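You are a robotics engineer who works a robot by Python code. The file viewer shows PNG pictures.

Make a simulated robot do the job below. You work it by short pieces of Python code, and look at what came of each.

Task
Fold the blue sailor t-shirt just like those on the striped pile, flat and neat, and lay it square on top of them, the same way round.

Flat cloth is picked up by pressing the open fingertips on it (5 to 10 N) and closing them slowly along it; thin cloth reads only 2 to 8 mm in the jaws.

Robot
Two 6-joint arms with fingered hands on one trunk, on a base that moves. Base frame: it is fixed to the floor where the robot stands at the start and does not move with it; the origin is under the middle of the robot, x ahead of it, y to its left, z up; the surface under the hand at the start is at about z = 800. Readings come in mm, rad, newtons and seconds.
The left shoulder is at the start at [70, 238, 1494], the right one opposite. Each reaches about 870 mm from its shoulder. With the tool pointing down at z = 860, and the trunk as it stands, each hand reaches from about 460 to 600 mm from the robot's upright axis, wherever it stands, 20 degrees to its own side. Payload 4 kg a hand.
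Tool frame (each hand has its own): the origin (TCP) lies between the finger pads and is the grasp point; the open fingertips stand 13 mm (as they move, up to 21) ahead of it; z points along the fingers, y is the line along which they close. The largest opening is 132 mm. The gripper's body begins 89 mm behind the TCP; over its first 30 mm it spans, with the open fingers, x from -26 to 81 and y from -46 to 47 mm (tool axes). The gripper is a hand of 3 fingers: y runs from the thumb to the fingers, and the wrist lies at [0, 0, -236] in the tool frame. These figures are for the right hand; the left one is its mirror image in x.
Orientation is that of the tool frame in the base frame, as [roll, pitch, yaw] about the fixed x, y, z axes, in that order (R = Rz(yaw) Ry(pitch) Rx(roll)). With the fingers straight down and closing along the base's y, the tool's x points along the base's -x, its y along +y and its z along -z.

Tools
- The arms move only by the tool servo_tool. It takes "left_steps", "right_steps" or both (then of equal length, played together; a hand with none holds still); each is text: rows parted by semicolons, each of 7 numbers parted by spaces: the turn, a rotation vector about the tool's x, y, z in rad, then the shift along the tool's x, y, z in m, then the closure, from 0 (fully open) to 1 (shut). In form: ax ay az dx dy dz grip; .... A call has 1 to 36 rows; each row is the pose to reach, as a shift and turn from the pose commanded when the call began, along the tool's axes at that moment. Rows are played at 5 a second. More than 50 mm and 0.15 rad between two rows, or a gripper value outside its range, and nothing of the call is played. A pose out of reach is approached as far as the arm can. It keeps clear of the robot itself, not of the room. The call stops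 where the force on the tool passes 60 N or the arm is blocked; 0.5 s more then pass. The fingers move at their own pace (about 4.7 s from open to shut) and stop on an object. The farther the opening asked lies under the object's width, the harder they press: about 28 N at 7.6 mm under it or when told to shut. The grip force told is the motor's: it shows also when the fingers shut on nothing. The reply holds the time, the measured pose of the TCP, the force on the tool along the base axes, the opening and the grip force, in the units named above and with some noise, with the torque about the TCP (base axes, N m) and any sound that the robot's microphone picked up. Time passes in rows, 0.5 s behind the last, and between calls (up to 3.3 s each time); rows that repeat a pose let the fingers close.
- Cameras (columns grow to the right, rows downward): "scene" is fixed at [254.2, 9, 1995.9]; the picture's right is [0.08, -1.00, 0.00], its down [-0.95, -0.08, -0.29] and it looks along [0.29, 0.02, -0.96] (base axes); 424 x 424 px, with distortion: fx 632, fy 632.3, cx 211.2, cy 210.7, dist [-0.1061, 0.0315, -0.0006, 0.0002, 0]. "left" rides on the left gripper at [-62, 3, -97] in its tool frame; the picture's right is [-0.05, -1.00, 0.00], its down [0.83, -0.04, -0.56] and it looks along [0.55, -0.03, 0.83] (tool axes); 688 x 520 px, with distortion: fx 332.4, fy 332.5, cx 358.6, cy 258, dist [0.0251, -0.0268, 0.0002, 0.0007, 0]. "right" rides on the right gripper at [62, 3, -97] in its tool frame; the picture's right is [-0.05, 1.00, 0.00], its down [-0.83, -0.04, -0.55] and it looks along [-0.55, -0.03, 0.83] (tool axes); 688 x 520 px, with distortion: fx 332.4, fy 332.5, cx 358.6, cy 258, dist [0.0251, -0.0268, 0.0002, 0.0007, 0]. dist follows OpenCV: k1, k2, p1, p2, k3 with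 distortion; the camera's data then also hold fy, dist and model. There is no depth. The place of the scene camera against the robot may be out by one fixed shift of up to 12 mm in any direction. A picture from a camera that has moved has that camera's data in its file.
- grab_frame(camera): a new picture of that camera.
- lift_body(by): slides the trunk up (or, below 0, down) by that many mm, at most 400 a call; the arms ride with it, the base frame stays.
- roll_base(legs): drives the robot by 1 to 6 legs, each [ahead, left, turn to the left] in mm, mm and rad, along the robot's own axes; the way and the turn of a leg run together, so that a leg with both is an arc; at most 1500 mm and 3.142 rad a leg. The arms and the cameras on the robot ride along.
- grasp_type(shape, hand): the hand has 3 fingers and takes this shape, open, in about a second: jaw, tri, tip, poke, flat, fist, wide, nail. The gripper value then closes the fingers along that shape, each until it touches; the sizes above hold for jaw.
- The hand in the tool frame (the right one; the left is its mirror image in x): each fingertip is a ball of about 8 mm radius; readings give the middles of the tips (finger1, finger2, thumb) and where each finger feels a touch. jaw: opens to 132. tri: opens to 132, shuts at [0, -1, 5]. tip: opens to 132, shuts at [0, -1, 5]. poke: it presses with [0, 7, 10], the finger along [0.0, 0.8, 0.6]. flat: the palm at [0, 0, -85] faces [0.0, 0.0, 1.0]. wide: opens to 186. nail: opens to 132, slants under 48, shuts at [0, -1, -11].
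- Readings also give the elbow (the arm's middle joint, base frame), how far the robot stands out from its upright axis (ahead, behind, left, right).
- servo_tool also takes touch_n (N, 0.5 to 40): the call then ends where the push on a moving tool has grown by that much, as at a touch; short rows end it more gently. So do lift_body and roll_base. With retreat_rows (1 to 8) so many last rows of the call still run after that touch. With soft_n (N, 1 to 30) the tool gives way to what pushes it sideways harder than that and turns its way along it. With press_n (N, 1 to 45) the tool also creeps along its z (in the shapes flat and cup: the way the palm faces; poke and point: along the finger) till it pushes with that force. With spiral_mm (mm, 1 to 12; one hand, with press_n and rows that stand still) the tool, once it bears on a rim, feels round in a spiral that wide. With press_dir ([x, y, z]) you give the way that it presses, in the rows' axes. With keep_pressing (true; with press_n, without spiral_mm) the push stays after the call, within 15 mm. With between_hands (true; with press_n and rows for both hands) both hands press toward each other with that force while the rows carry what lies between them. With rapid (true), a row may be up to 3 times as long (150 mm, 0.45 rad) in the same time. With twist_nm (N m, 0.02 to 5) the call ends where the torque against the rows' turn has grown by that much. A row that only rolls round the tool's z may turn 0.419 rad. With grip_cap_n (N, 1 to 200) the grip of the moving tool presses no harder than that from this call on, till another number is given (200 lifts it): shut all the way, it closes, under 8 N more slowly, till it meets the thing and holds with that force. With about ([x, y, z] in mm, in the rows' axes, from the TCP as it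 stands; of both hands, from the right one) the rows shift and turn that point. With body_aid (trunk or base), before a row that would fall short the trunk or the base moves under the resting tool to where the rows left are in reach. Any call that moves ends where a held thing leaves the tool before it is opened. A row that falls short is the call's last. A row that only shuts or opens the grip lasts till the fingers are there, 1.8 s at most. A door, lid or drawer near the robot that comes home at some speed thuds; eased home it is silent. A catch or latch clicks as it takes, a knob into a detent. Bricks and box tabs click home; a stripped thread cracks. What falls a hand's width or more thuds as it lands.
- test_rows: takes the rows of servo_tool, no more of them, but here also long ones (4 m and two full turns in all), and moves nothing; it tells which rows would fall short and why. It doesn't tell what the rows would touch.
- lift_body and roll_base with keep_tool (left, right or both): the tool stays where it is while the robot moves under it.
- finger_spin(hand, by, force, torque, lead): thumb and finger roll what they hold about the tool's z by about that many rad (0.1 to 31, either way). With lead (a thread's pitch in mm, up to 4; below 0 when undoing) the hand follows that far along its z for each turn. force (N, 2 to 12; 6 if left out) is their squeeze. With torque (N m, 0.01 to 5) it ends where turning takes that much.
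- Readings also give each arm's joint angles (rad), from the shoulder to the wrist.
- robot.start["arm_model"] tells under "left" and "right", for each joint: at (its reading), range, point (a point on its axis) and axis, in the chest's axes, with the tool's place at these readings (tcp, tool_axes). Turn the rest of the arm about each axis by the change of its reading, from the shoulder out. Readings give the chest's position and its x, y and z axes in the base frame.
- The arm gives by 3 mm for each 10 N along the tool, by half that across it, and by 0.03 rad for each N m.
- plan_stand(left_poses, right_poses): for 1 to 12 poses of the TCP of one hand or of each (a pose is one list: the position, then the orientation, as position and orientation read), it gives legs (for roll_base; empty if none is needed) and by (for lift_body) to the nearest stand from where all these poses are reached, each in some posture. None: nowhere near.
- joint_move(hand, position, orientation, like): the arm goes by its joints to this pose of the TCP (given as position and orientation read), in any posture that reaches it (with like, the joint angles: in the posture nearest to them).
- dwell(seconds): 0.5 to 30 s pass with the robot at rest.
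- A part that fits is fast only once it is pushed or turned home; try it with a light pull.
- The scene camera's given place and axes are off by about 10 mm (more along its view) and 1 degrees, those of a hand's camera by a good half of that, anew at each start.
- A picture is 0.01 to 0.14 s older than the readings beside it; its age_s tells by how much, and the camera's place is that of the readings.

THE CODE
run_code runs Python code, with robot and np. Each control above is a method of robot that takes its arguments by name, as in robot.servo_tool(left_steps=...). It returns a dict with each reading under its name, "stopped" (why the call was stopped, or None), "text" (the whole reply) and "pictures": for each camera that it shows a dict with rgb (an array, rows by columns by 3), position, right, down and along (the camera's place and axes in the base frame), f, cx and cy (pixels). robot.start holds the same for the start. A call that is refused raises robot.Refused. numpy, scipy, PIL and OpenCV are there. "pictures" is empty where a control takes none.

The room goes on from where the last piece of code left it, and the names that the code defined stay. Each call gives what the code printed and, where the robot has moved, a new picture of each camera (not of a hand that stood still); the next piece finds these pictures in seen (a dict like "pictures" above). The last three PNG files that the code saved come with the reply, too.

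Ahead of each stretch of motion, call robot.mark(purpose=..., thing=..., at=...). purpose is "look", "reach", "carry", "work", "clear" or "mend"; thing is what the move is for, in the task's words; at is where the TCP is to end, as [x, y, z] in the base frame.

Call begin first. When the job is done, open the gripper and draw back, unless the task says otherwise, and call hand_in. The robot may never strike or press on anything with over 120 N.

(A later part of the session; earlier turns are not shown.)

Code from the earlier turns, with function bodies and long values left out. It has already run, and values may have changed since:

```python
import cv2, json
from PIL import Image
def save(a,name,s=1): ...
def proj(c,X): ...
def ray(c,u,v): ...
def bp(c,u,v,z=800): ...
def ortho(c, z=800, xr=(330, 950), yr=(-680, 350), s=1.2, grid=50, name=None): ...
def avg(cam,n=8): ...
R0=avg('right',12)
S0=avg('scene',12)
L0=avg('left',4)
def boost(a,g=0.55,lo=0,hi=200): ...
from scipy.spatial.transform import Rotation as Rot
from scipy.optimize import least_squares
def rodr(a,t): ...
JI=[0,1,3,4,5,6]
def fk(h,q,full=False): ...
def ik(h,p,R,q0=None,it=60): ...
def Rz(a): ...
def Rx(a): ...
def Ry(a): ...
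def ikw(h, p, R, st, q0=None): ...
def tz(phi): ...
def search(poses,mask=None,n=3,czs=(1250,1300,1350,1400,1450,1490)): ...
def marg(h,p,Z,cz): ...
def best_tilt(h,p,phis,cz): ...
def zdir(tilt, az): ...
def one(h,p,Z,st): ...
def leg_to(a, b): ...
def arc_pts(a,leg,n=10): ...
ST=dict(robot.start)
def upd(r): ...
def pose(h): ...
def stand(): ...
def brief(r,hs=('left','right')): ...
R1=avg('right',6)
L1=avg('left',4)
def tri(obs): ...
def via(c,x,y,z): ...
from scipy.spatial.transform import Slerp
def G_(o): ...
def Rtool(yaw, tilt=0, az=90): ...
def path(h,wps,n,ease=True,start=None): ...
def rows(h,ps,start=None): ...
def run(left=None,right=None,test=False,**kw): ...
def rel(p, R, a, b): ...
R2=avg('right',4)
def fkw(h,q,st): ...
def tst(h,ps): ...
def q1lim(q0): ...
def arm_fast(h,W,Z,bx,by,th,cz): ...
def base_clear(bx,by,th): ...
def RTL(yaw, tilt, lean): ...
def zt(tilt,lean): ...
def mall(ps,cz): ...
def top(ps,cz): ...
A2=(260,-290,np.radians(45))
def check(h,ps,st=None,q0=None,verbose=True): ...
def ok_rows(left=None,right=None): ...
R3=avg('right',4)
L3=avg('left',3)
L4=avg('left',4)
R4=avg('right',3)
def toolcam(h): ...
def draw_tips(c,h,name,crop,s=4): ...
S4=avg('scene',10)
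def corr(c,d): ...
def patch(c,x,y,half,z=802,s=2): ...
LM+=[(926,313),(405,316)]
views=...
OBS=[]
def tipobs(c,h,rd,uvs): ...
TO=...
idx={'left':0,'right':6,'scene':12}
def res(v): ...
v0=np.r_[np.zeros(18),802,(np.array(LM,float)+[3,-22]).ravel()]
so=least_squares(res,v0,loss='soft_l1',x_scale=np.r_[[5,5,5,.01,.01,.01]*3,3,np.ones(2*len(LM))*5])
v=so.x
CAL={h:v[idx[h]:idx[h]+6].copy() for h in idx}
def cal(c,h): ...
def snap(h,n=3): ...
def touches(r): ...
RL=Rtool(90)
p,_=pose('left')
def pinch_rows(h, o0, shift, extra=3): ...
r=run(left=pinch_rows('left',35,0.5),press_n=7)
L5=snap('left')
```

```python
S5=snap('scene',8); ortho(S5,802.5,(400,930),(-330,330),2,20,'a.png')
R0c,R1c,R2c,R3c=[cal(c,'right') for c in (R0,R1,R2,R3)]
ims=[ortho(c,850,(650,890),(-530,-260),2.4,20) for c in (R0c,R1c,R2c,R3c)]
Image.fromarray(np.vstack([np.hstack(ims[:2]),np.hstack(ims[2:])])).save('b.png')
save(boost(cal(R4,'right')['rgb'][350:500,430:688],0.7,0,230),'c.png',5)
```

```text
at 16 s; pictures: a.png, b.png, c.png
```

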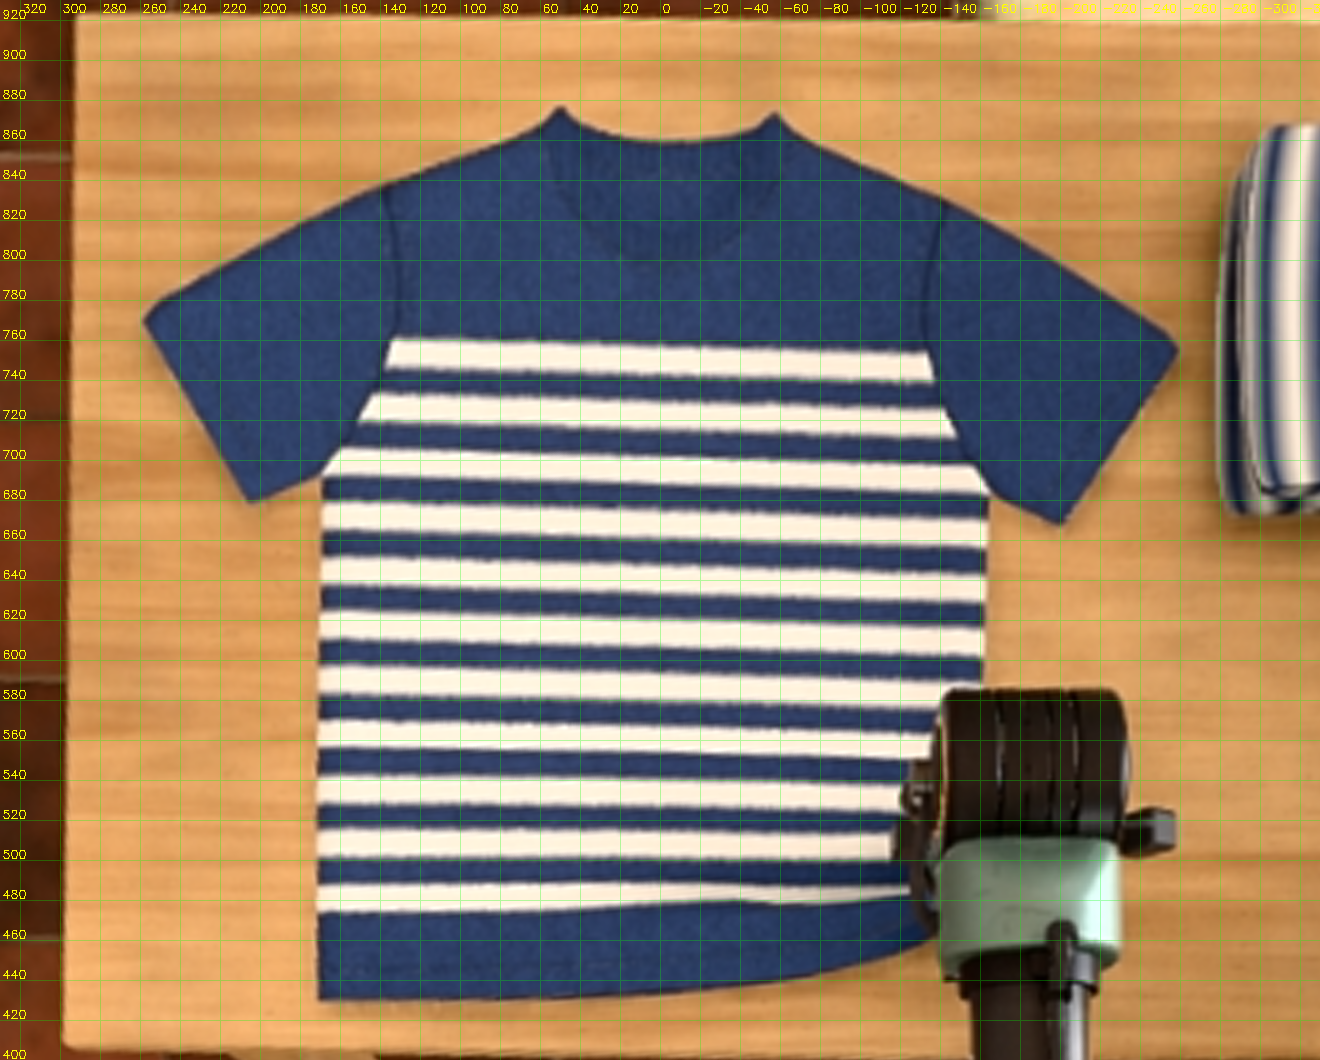

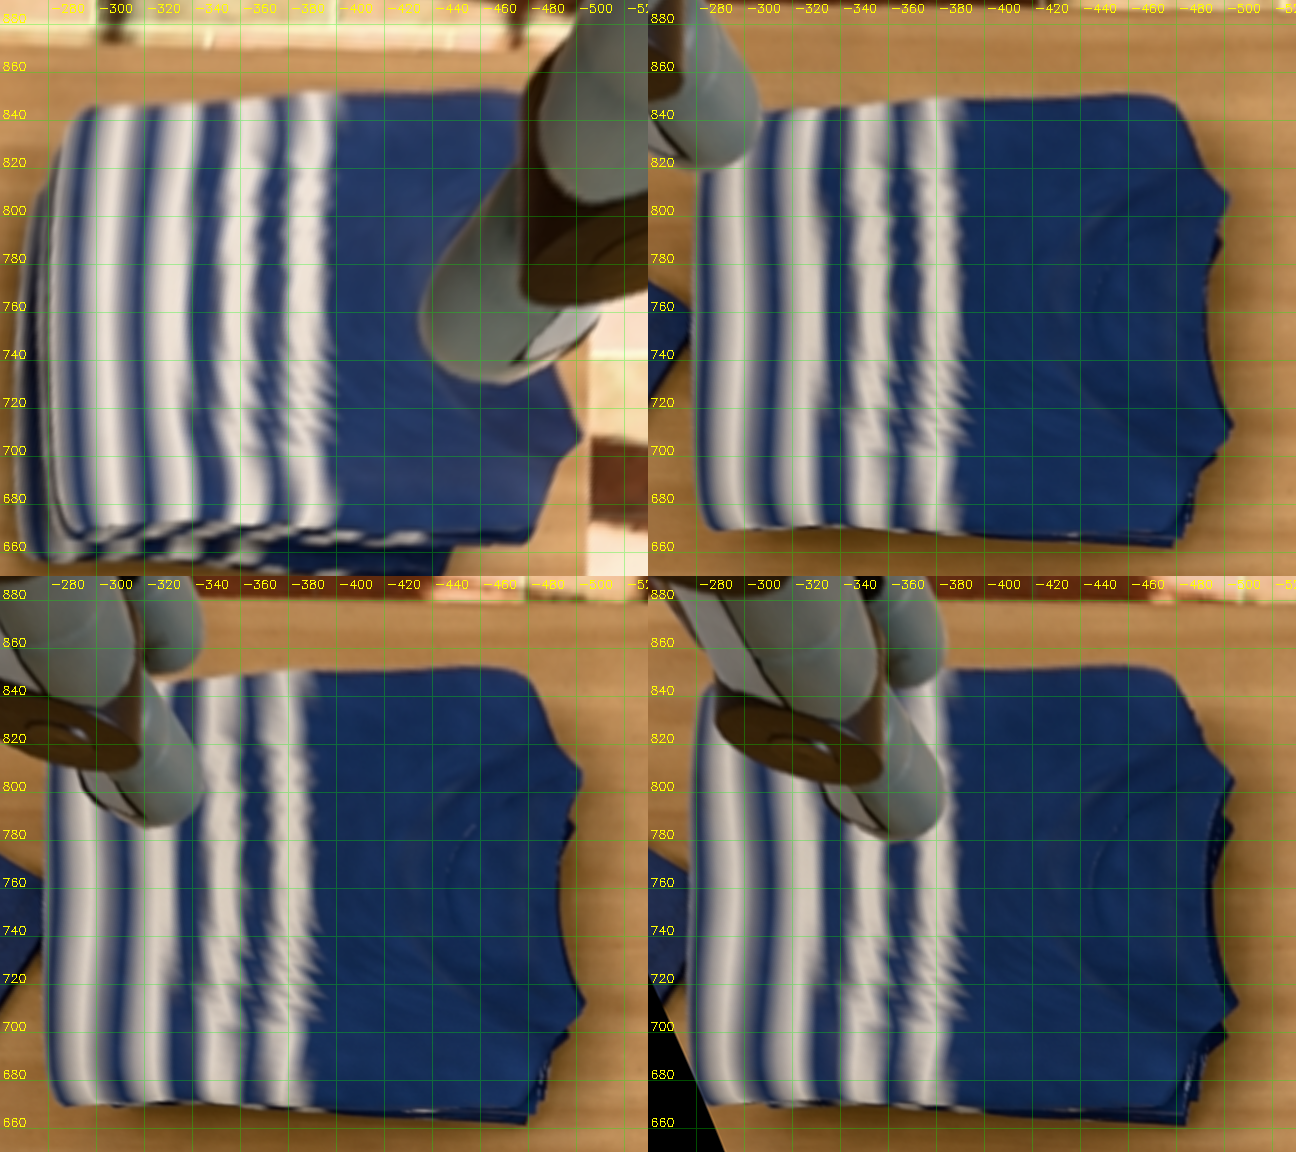

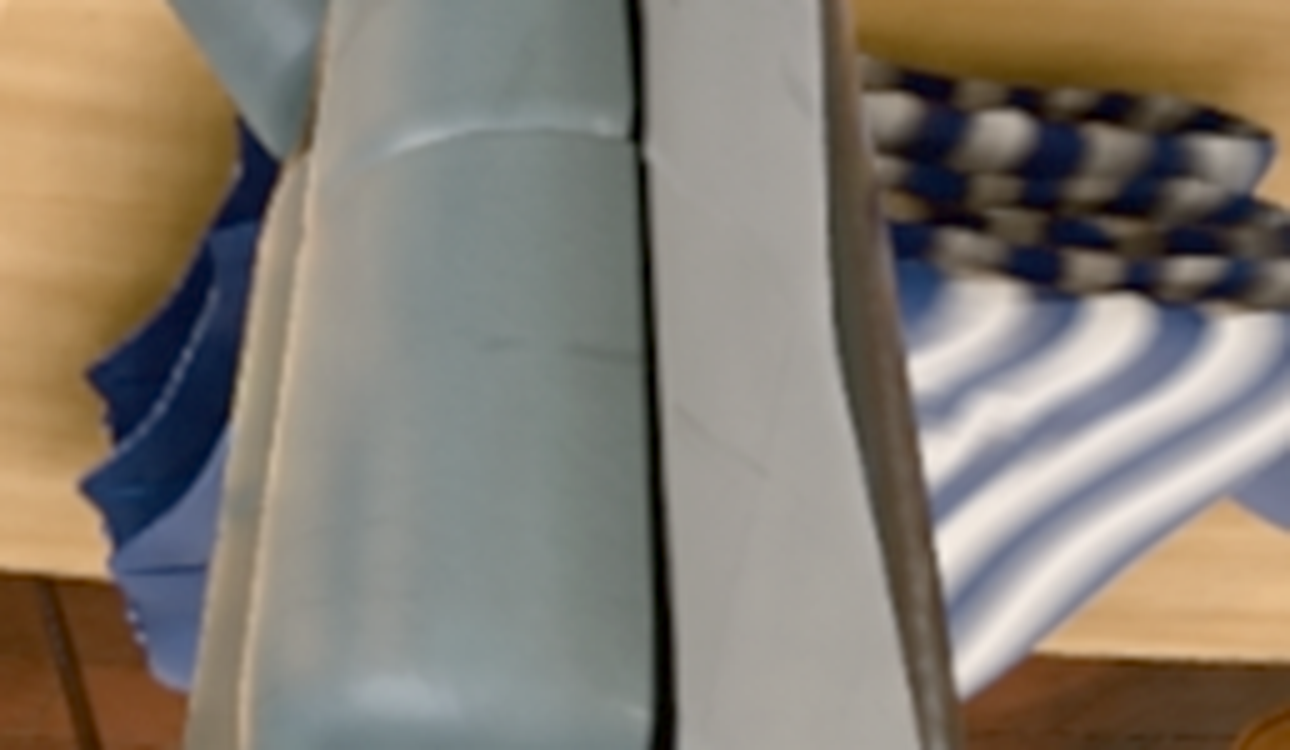

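```python
pl=path('left',[(0.35,[489,-137,836],RTL(90,22,-10),1),(0.7,[501,-108,851],RTL(90,48,-24),1),(1,[513,-76,849],RTL(90,70,-35),1)],14)
pl=[(p,R,1.0) for p,R,g in pl]
q=check('left',pl)
# the way to the second stand
s0=stand()
for mid in ((118,-280,np.radians(20)),(130,-270,np.radians(25)),(140,-275,np.radians(30))):
    l1=leg_to(s0,mid); l2=leg_to(mid,A2); out=[]; qq=q
    for x,y,t in arc_pts(s0,l1,6)+arc_pts(mid,l2,6):
        qq,e,mg=ikw('left',pl[-1][0],pl[-1][1],(x,y,t,1420),qq); out.append((int(base_clear(np.array(x),np.array(y),np.array(t))),round(float(min(mg.min(),qq[1]-q1lim(qq[0]))),2)))
    print(out,qq)
print(robot.test_rows(left_steps=rows('left',pl))['text'])
robot.mark(purpose='work',thing='blue sailor t-shirt, fold the right side in',at=[513,-76,849])
r=run(left=pl)
S6=snap('scene',4); ortho(S6,802.5,(400,930),(-330,330),2,20,'a.png');
```

```text
left err 0.1 body 0.12 margins [0.82 0.39 0.77 0.71 0.52 2.16] step 9 mm 0.126 rad dq 0.23 q end [-0.19  0.47  0.99  2.16 -1.14 -0.84]
[(76, 0.6), (65, 0.55), (54, 0.49), (47, 0.42), (50, 0.35), (64, 0.28), (83, 0.22), (83, 0.22), (81, 0.19), (79, 0.17), (74, 0.14), (66, 0.12), (55, 0.09), (41, 0.07)] [ 0.03  -0.076  0.999  1.19  -1.508 -0.747]
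[(76, 0.6), (60, 0.54), (44, 0.46), (39, 0.39), (51, 0.31), (74, 0.22), (103, 0.14), (103, 0.14), (98, 0.13), (90, 0.12), (81, 0.11), (69, 0.09), (56, 0.08), (41, 0.07)] [ 0.03  -0.076  0.999  1.19  -1.508 -0.747]
[(76, 0.6), (56, 0.53), (36, 0.45), (33, 0.36), (51, 0.28), (80, 0.19), (109, 0.1), (109, 0.1), (100, 0.1), (91, 0.09), (80, 0.08), (68, 0.08), (55, 0.07), (41, 0.07)] [ 0.03  -0.075  1.     1.19  -1.508 -0.747]
every row is in reach
left fingertips at the last pose, as now bent (base frame): [[518.0, -79.0, 858.0], [520.0, -69.0, 835.0], [508.0, -80.0, 845.0]]
t 18.9 stopped None base [118.1, -363.0, -0.008] chest z 1420.0
  left [512.2, -74.9, 846.1] [2.543, 1.22, 1.587] F [0.0, 0.0, -0.2] gap 2.7 gf 28.2 q [-0.188, 0.466, 0.0, 0.993, 2.152, -1.145, -0.841]
at 19 s; pictures: scene, left, a.png
```

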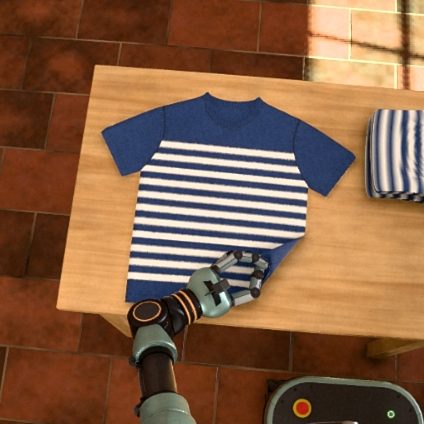

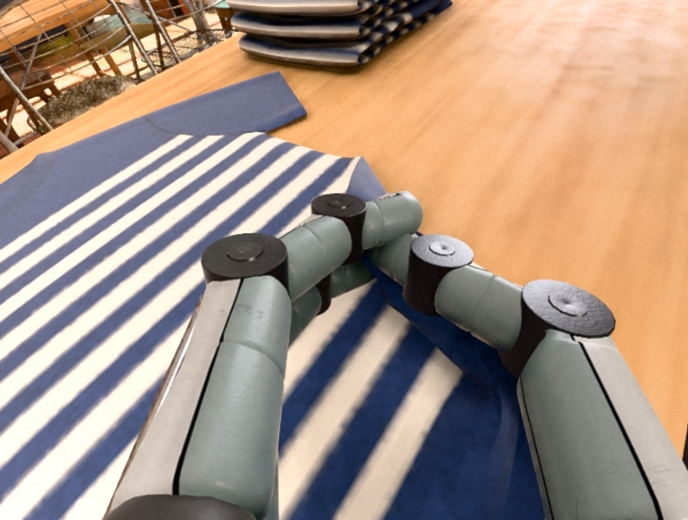

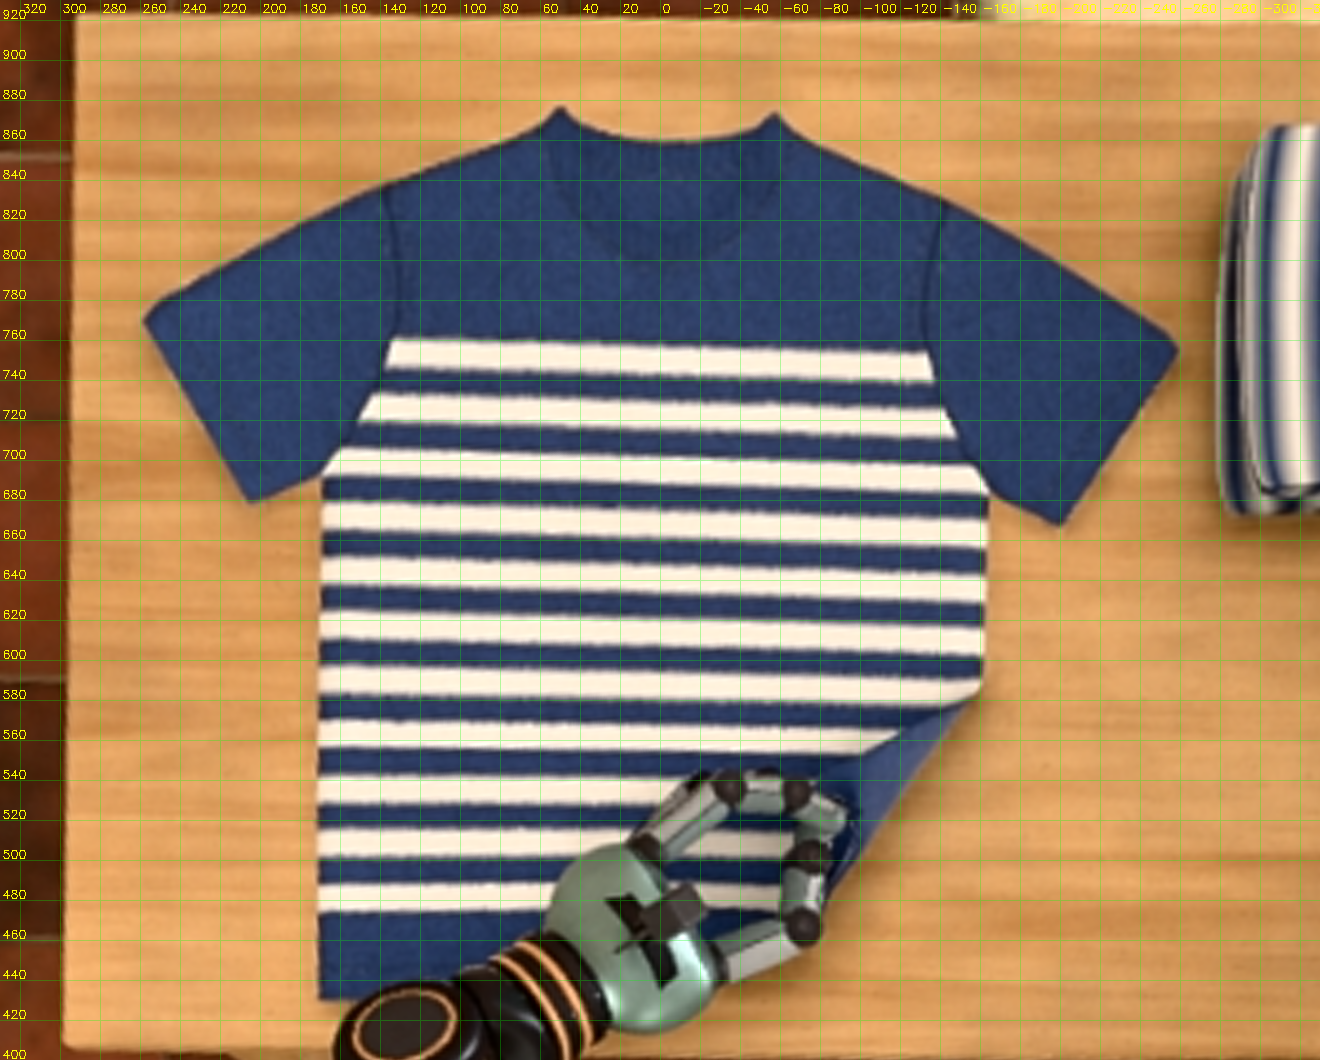

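```python
L6=snap('left',8); S6=snap('scene',12)
save(boost(L6['flt'][120:260,280:440],0.8,0,255),'a.png',7)
save(boost(S6['flt'][215:315,215:330],0.7,0,255),'b.png',9)
save(boost(L6['flt'][0:90,215:470],0.6,0,255),'c.png',5)
```

```text
at 19 s; pictures: a.png, b.png, c.png
```

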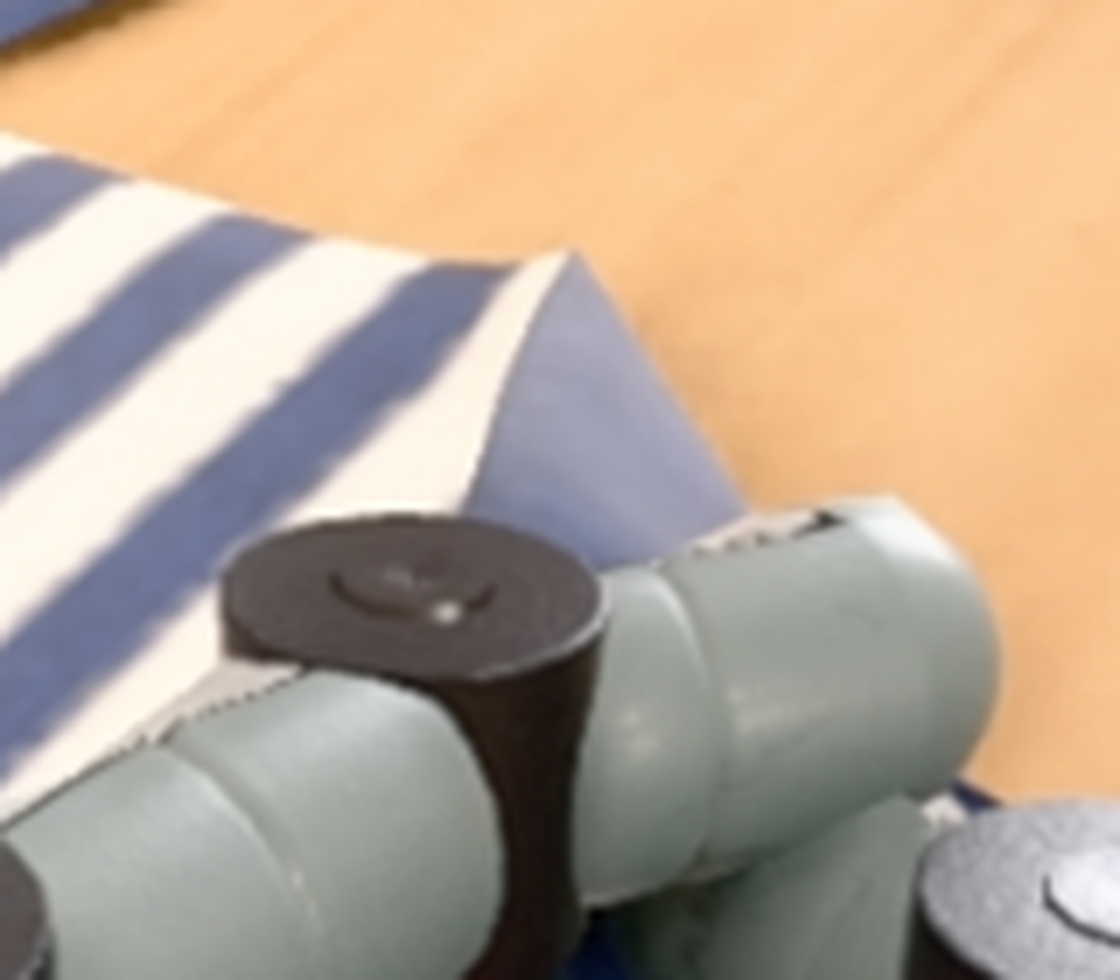

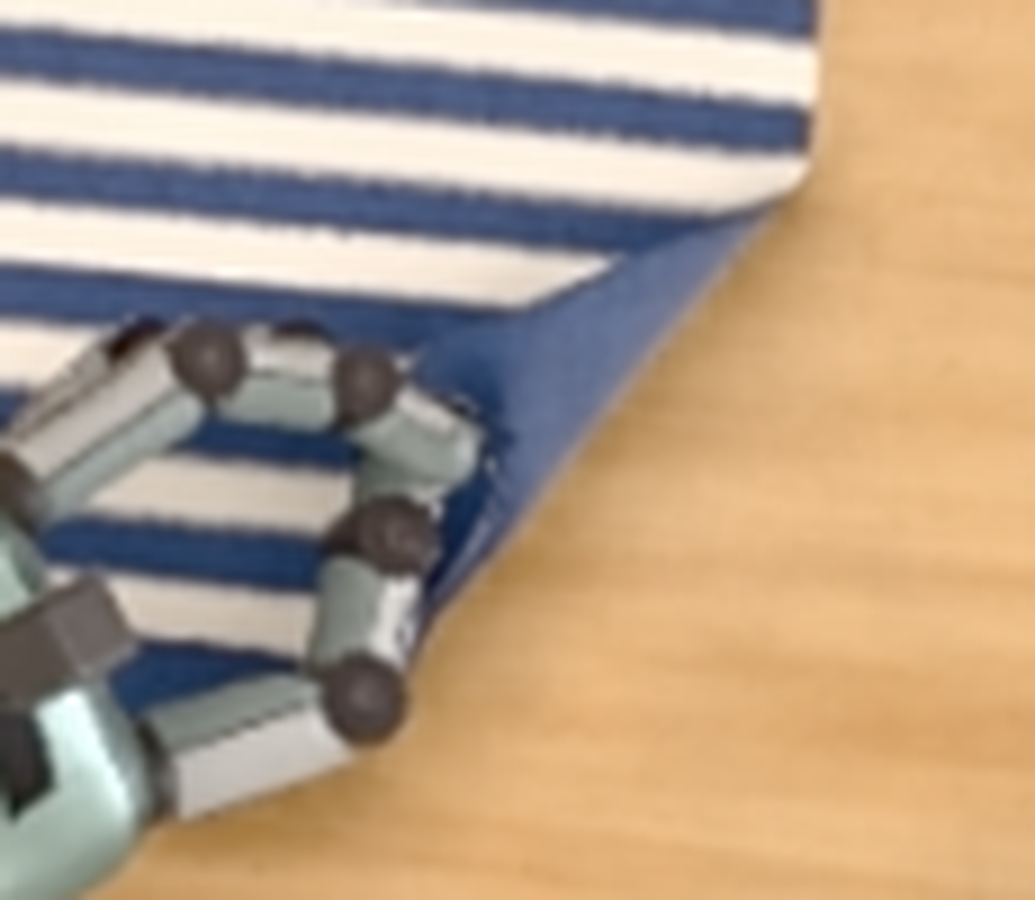

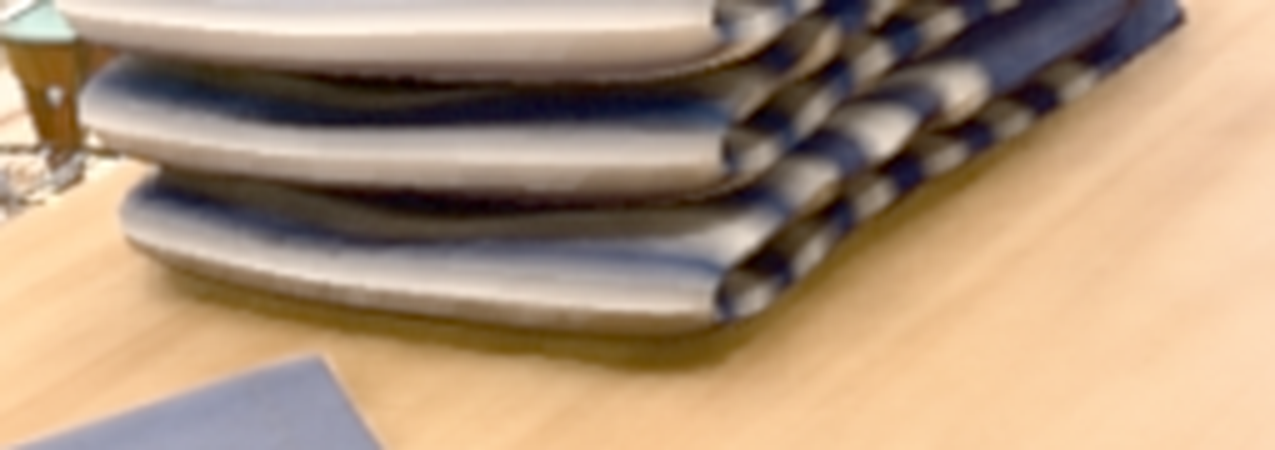

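```python
pL,RLh=pose('left')
G=np.meshgrid(np.arange(0,400,10.),np.arange(-450,100,10.),np.radians(np.arange(-20,50,2.5)),indexing='ij')
BX,BY,TH=[g.ravel() for g in G]; BC=base_clear(BX,BY,TH); ok=BC>50; BX,BY,TH,BC=BX[ok],BY[ok],TH[ok],BC[ok]
m=mall([('left',pL,RLh[:,2]),('right',[747,-221,815],zt(0,0)),('right',[743,-202,812],zt(0,0)),('right',[745,-221,860],zt(0,0))],1420)
for th in (0,5,10,15,20,25,30):
    mm=np.where(np.abs(TH-np.radians(th))<0.01,m,-9); j=mm.argmax(); print(th,round(mm[j],2),BX[j],BY[j],int(BC[j]))
print(ST['left_finger_gap'],ST['left_fingertips'])
```

```text
0 0.01 180.0 -90.0 103
5 0.07 170.0 -120.0 127
10 0.12 160.0 -150.0 154
15 0.18 160.0 -180.0 145
20 0.22 160.0 -210.0 132
25 0.25 160.0 -250.0 108
30 0.28 160.0 -290.0 86
2.7 [[-12.2, -3.7, -1.8], [11.9, 7.9, 4.2], [0.3, -2.0, 0.3]]
at 19 s; pictures: none, as the robot has not moved
```

```python
C=(165,-198,np.radians(17.5)); s0=stand(); lg=leg_to(s0,C); qq=np.array(ST['left_joint angles'])[JI]; out=[]
for x,y,t in arc_pts(s0,lg,8):
    qq,e,mg=ikw('left',pL,RLh,(x,y,t,1420),qq); out.append((int(base_clear(np.array(x),np.array(y),np.array(t))),round(float(min(mg.min(),qq[1]-q1lim(qq[0]))),2)))
print(lg,out,qq)
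if min(o[0] for o in out)>35:
    robot.mark(purpose='reach',thing='blue sailor t-shirt, right sleeve',at=[747,-221,815])
    r=upd(robot.roll_base(legs=[lg],keep_tool='left')); brief(r); print(r['left_fingertips'])
    S7=snap('scene',4); ortho(S7,802.5,(400,930),(-330,330),2,20,'a.png')
```

```text
[71.12092773630864, 156.87096929076017, 0.31343261909900766] [(76, 0.6), (62, 0.55), (47, 0.5), (38, 0.44), (42, 0.38), (58, 0.32), (81, 0.25), (107, 0.18), (134, 0.11)] [-0.191 -0.022  1.222  1.461 -1.131 -0.67 ]
t 22.8 stopped None base [162.3, -197.0, 0.313] chest z 1420.0
  left [510.7, -71.9, 845.4] [2.548, 1.225, 1.595] F [-0.3, -0.1, 0.0] gap 2.7 gf 27.6 q [-0.188, -0.028, 0.0, 1.222, 1.456, -1.138, -0.67]
  right [618.5, -357.8, 935.5] [-3.136, -0.004, -2.623] F [0.2, 0.2, 0.0] gap 35.7 gf 0.1 q [-0.087, 0.25, 0.0, 1.965, 0.255, -1.868, -1.677]
[[-12.2, -3.7, -1.8], [11.9, 7.9, 4.2], [0.3, -2.0, 0.3]]
at 23 s; pictures: scene, right, a.png
```

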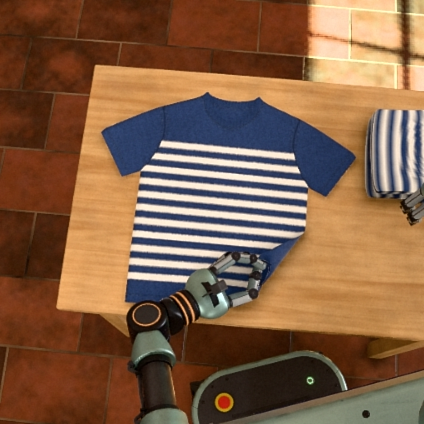

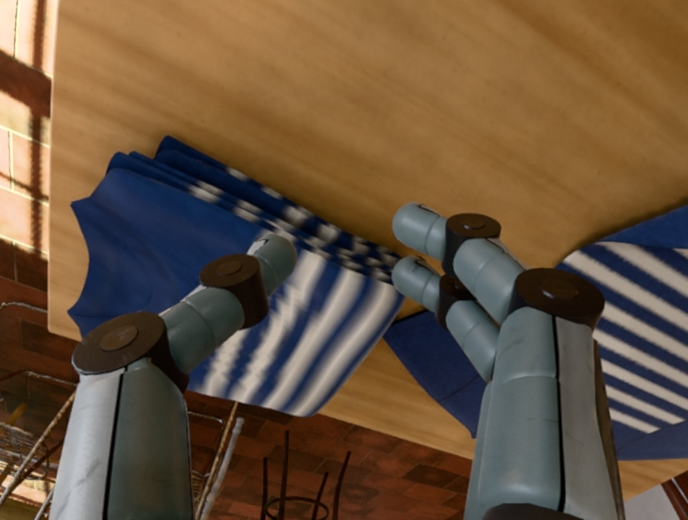

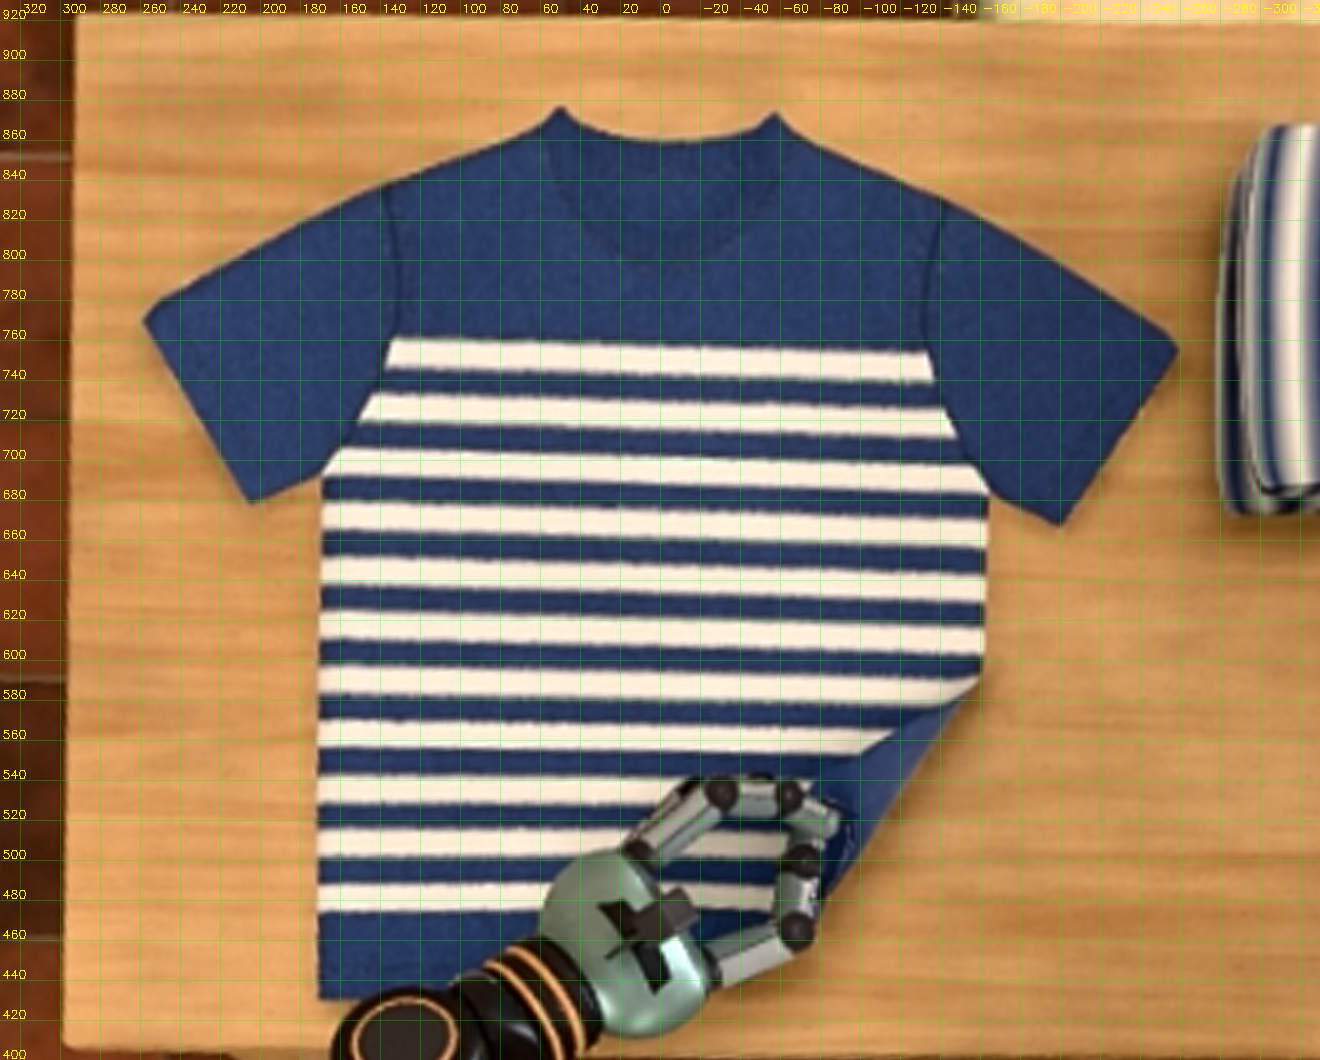

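```python
L4c=cal(L4,'left'); p4=np.array([470.1,-149.6,848.1]); R4_=Rot.from_euler('xyz',[3.138,-0.002,1.574]).as_matrix()
def intool(c,u,v,p,R,x):
    o=R.T@(c['position']-p); d=R.T@ray(c,u,v); return o+d*(x-o[0])/d[0]
for nm,uv,x in(('thumb distal',(510,250),-9),('thumb distal out',(540,258),-9),('thumb mid',(632,318),-10),('thumb mid out',(683,335),-10),('finger distal',(252,201),-21),('finger mid',(161,260),-22),('finger mid out',(111,270),-22)):
    print(nm,intool(L4c,*uv,p4,R4_,x).round(1))
R7=snap('right',4); ortho(R7,802.5,(640,880),(-330,-120),4,10,'a.png');
```

```text
thumb distal [ -9.  -35.6 -17.6]
thumb distal out [ -9.  -42.7 -21.3]
thumb mid [-10.  -51.5 -46. ]
thumb mid out [-10.  -59.6 -50.8]
finger distal [-21.   37.5 -18.1]
finger mid [-22.   46.5 -47.8]
finger mid out [-22.   53.4 -51.5]
at 23 s; pictures: a.png
```

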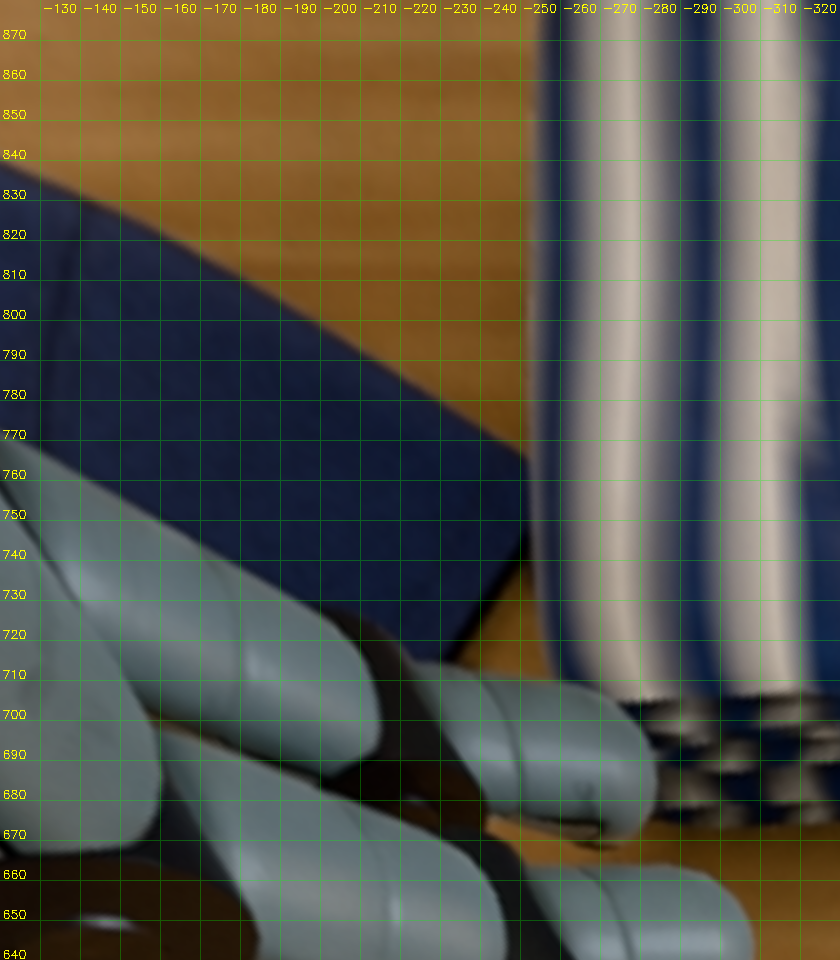

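```python
RR=Rtool(186)
prr=path('right',[(0.5,[715,-240,915],Rtool(195),G_(35)),(0.72,[747,-217,872],RR,G_(35)),(1,[750,-218.5,821],RR,G_(35))],10)
check('right',prr)
if ok_rows(right=prr):
    r=run(right=prr)
    R8=snap('right',3); ortho(R8,802.5,(680,820),(-300,-140),5,10,'a.png')
```

```text
right err 0.0 body 0.08 margins [1.15 0.32 0.63 2.71 0.12 1.31] step 34 mm 0.085 rad dq 0.19 q end [ 0.52 -0.07  0.82 -0.06 -1.34 -1.32]
t 26.2 stopped None base [162.3, -197.2, 0.313] chest z 1420.0
  right [749.4, -218.6, 822.6] [3.136, 0.002, -3.037] F [0.0, 0.3, -0.3] gap 35.7 gf 0.1 q [0.483, -0.063, 0.0, 0.888, -0.052, -1.368, -1.321]
at 26 s; pictures: scene, right, a.png
```

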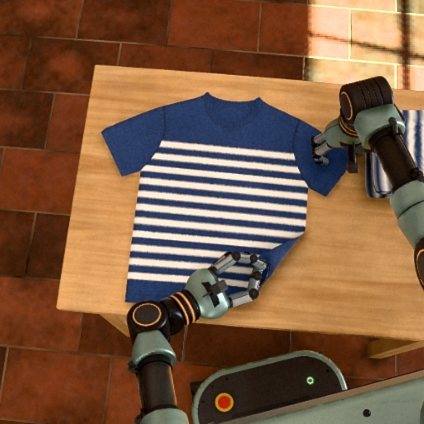

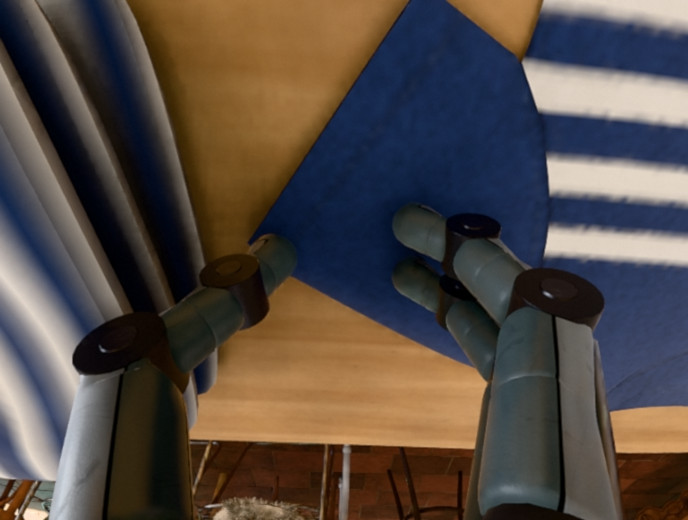

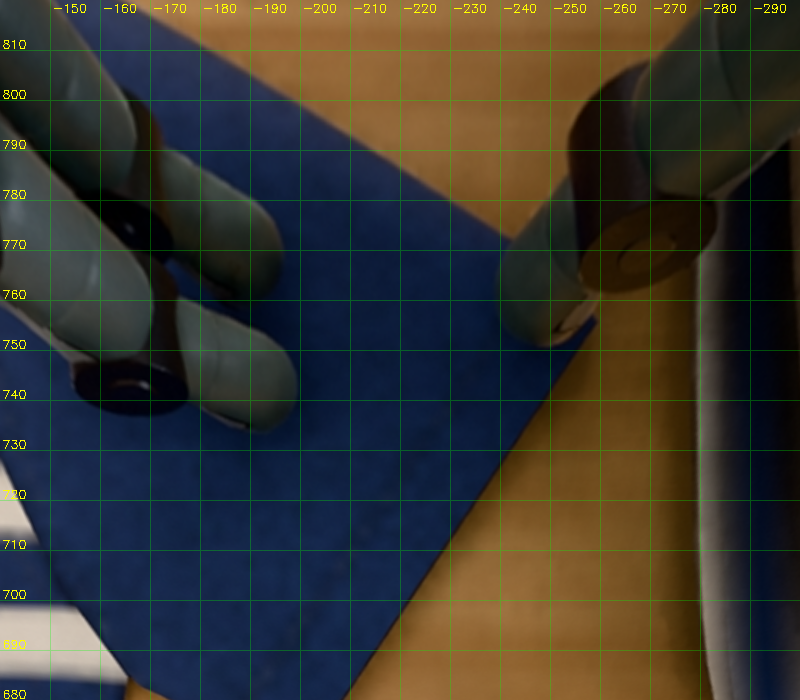

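```python
def level(h,R):
    # turn R about the tool's x so that thumb and the lowest finger are equally low
    T=np.array(ST[h+'_fingertips']); best=None
    for a in np.linspace(-0.3,0.3,601):
        R2=R@Rx(a); z=(T@R2.T)[:,2]; e=abs(z[2]-min(z[0],z[1]))
        if best is None or e<best[0]: best=(e,R2,a)
    return best[1],best[2]
print(ST['right_fingertips']); Rl,a=level('right',RR); print(a)
Rl=RR@Rx(a*0.7)
r=run(right=[([750,-218.5,819],Rl,G_(35))]*6,press_n=7); print(r['right_fingertips'],r['right_torque'])
p,_=pose('right'); ps=[(p+RR[:,1]*0.58*(35-max(o,4)),RR@Rx(a*0.7*max(o-10,0)/25),G_(o)) for o in list(np.arange(31.4,3,-3.6))+[0]*3]
r=run(right=ps,press_n=7); print(r['right_fingertips'],r['right_torque'])
R9=snap('right'); save(boost(R9['flt'][100:400,180:560],0.6,0,200),'a.png',3)
```

```text
[[12.4, 26.1, 4.6], [-12.3, 25.9, 5.3], [0.1, -27.5, 2.9]]
-0.044999999999999984
t 27.6 stopped None base [162.2, -197.2, 0.313] chest z 1420.0
  right [750.9, -218.4, 816.1] [3.122, 0.002, -3.037] F [-1.2, -0.8, 6.6] gap 36.0 gf 0.0 q [0.503, -0.056, 0.0, 0.836, -0.031, -1.333, -1.328]
[[12.4, 26.1, 4.6], [-12.3, 25.9, 5.3], [0.1, -27.5, 2.9]] [-0.17, 0.06, -0.03]
t 30.2 stopped None base [162.3, -197.2, 0.313] chest z 1420.0
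  right [749.5, -200.9, 812.5] [3.138, -0.003, -3.037] F [0.1, -1.7, 7.4] gap 4.5 gf 27.4 q [0.546, -0.089, 0.0, 0.75, -0.075, -1.3, -1.295]
[[12.0, 6.1, 1.8], [-11.9, -0.7, 0.1], [-0.4, -3.4, 0.2]] [-0.05, 0.09, 0.03]
at 30 s; pictures: scene, right, a.png
```

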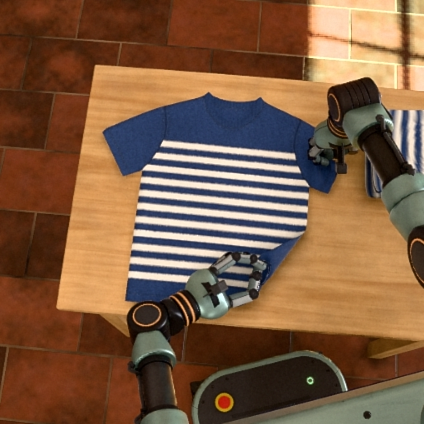

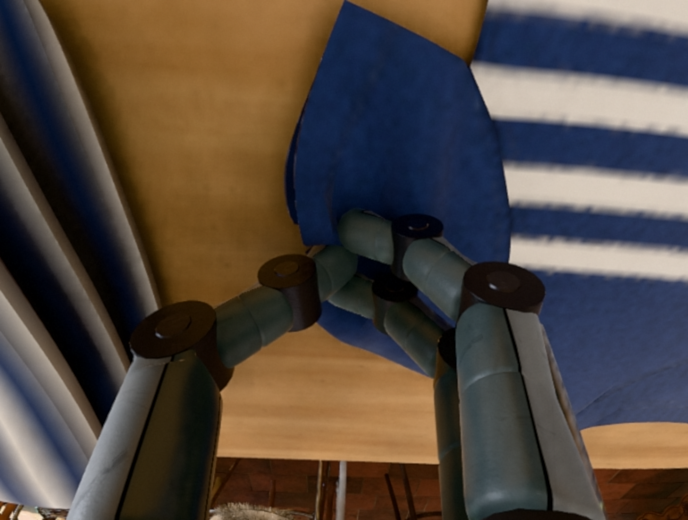

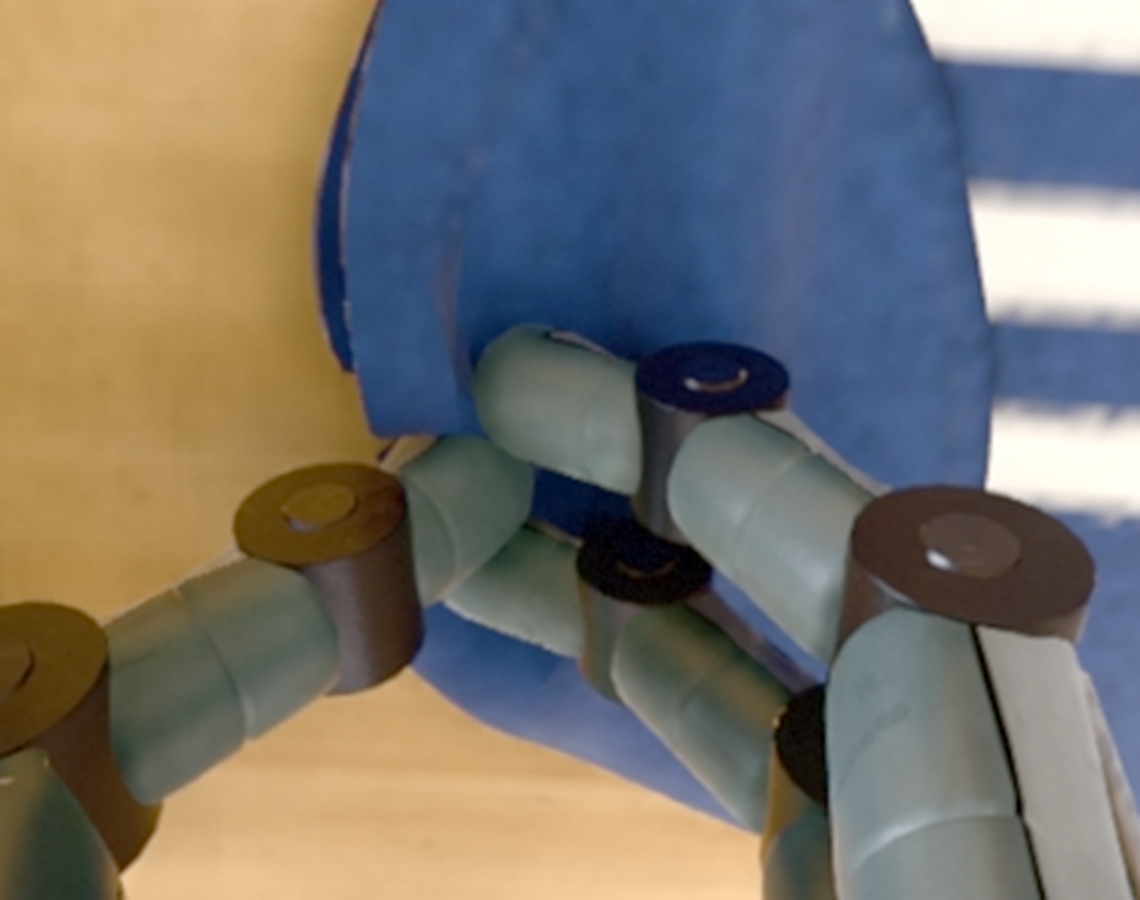

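```python
def RW(f,l,z,st=None):
    st=st or stand(); return Rz(st[2])@np.array([f,l,0.])+[st[0],st[1],z]
hd=stand()[2]
pLh,RLh=RW(420,131,1085),Rz(hd)@RTL(0,15,-27); pRh,RRh=RW(420,-131,1141),Rz(hd)@RTL(96,-15,-27)
def slerp(a,b,t): return Slerp([0,1],Rot.from_matrix([a,b]))(t).as_matrix()
p0l,R0l=pose('left'); p0r,R0r=pose('right')
wl=[(0.3,[497,-52,888],slerp(R0l,RLh,0.25),1),(0.65,[500,0,985],slerp(R0l,RLh,0.62),1),(1,pLh,RLh,1)]
wr=[(0.3,[730,-172,915],slerp(R0r,RRh,0.22),1),(0.65,[675,-180,1038],slerp(R0r,RRh,0.65),1),(1,pRh,RRh,1)]
PL=[(p,R,1.) for p,R,g in path('left',wl,24)]; PR=[(p,R,1.) for p,R,g in path('right',wr,24)]
check('left',PL);check('right',PR); print(np.round([np.linalg.norm(a[0]-b[0]) for a,b in zip(PL,PR)]))
print(robot.test_rows(left_steps=rows('left',PL),right_steps=rows('right',PR))['text'])
robot.mark(purpose='work',thing='blue sailor t-shirt, lift it to turn it face down',at=list(pRh.round()))
r=run(PL[:8],PR[:8]); print(r['left_fingertips'],r['right_fingertips'])
```

```text
left err 42.6 body -0.26 margins [0.87 0.   0.1  1.44 0.21 1.22] step 17 mm 0.108 rad dq 0.11 q end [-0.16 -0.4   2.41 -0.18 -1.78 -1.78]
right err 95.7 body -0.26 margins [1.16 0.   0.02 2.5  0.03 1.73] step 20 mm 0.086 rad dq 0.10 q end [ 0.   -0.4   2.49 -0.36 -1.98 -0.42]
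[272. 271. 270. 268. 267. 266. 265. 263. 262. 261. 259. 258. 257. 257. 257. 257. 257. 257. 258. 259. 261. 263. 266. 268.]
left hand would fall short: row 17, 18, 19, 20, 21, 22, 23, 24 (row 17: the arm would meet the robot's body; short by 14.0 mm and 0.105 rad; no clear posture reaches the last pose from here; it does with the base -71.0 mm ahead and -71.0 to the left; it does with the tool turned by [-0.209, -0.105, -0.122] rad about the base axes; with body_aid the robot looks for a place from which the rows are in reach)
right hand would fall short: row 15, 16, 17, 18, 19, 20, 21, 22, 23, 24 (row 15: the arm would meet the robot's body; short by 14.0 mm and 0.07 rad; no clear posture reaches the last pose from here; it does with the base 0.0 mm ahead and 100.0 to the left; it does with the tool turned by [0.227, 0.07, 0.122] rad about the base axes; with body_aid the robot looks for a place from which the rows are in reach)
left fingertips at the last pose, as now bent (base frame): [[510.0, 56.0, 1079.0], [536.0, 54.0, 1089.0], [521.0, 59.0, 1084.0]]
right fingertips at the last pose, as now bent (base frame): [[601.0, -181.0, 1141.0], [604.0, -205.0, 1135.0], [597.0, -195.0, 1136.0]]
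t 32.4 stopped None base [162.3, -197.2, 0.313] chest z 1420.0
  left [497.1, -51.9, 888.9] [2.389, 0.782, 1.206] F [0.0, -0.1, 0.1] gap 2.7 gf 28.0 q [-0.284, -0.023, 0.0, 1.655, 1.037, -1.26, -0.653]
  right [727.8, -171.8, 913.2] [3.011, 0.007, 2.958] F [0.0, 0.2, -0.8] gap 1.8 gf 27.9 q [0.365, -0.143, 0.0, 1.342, -0.026, -1.635, -1.03]
[[-12.2, -3.7, -1.8], [11.9, 7.9, 4.2], [0.3, -2.0, 0.3]] [[12.2, 7.1, 3.8], [-11.7, -2.1, -0.4], [0.2, -3.8, 1.9]]
at 33 s; pictures: scene, right, left
```

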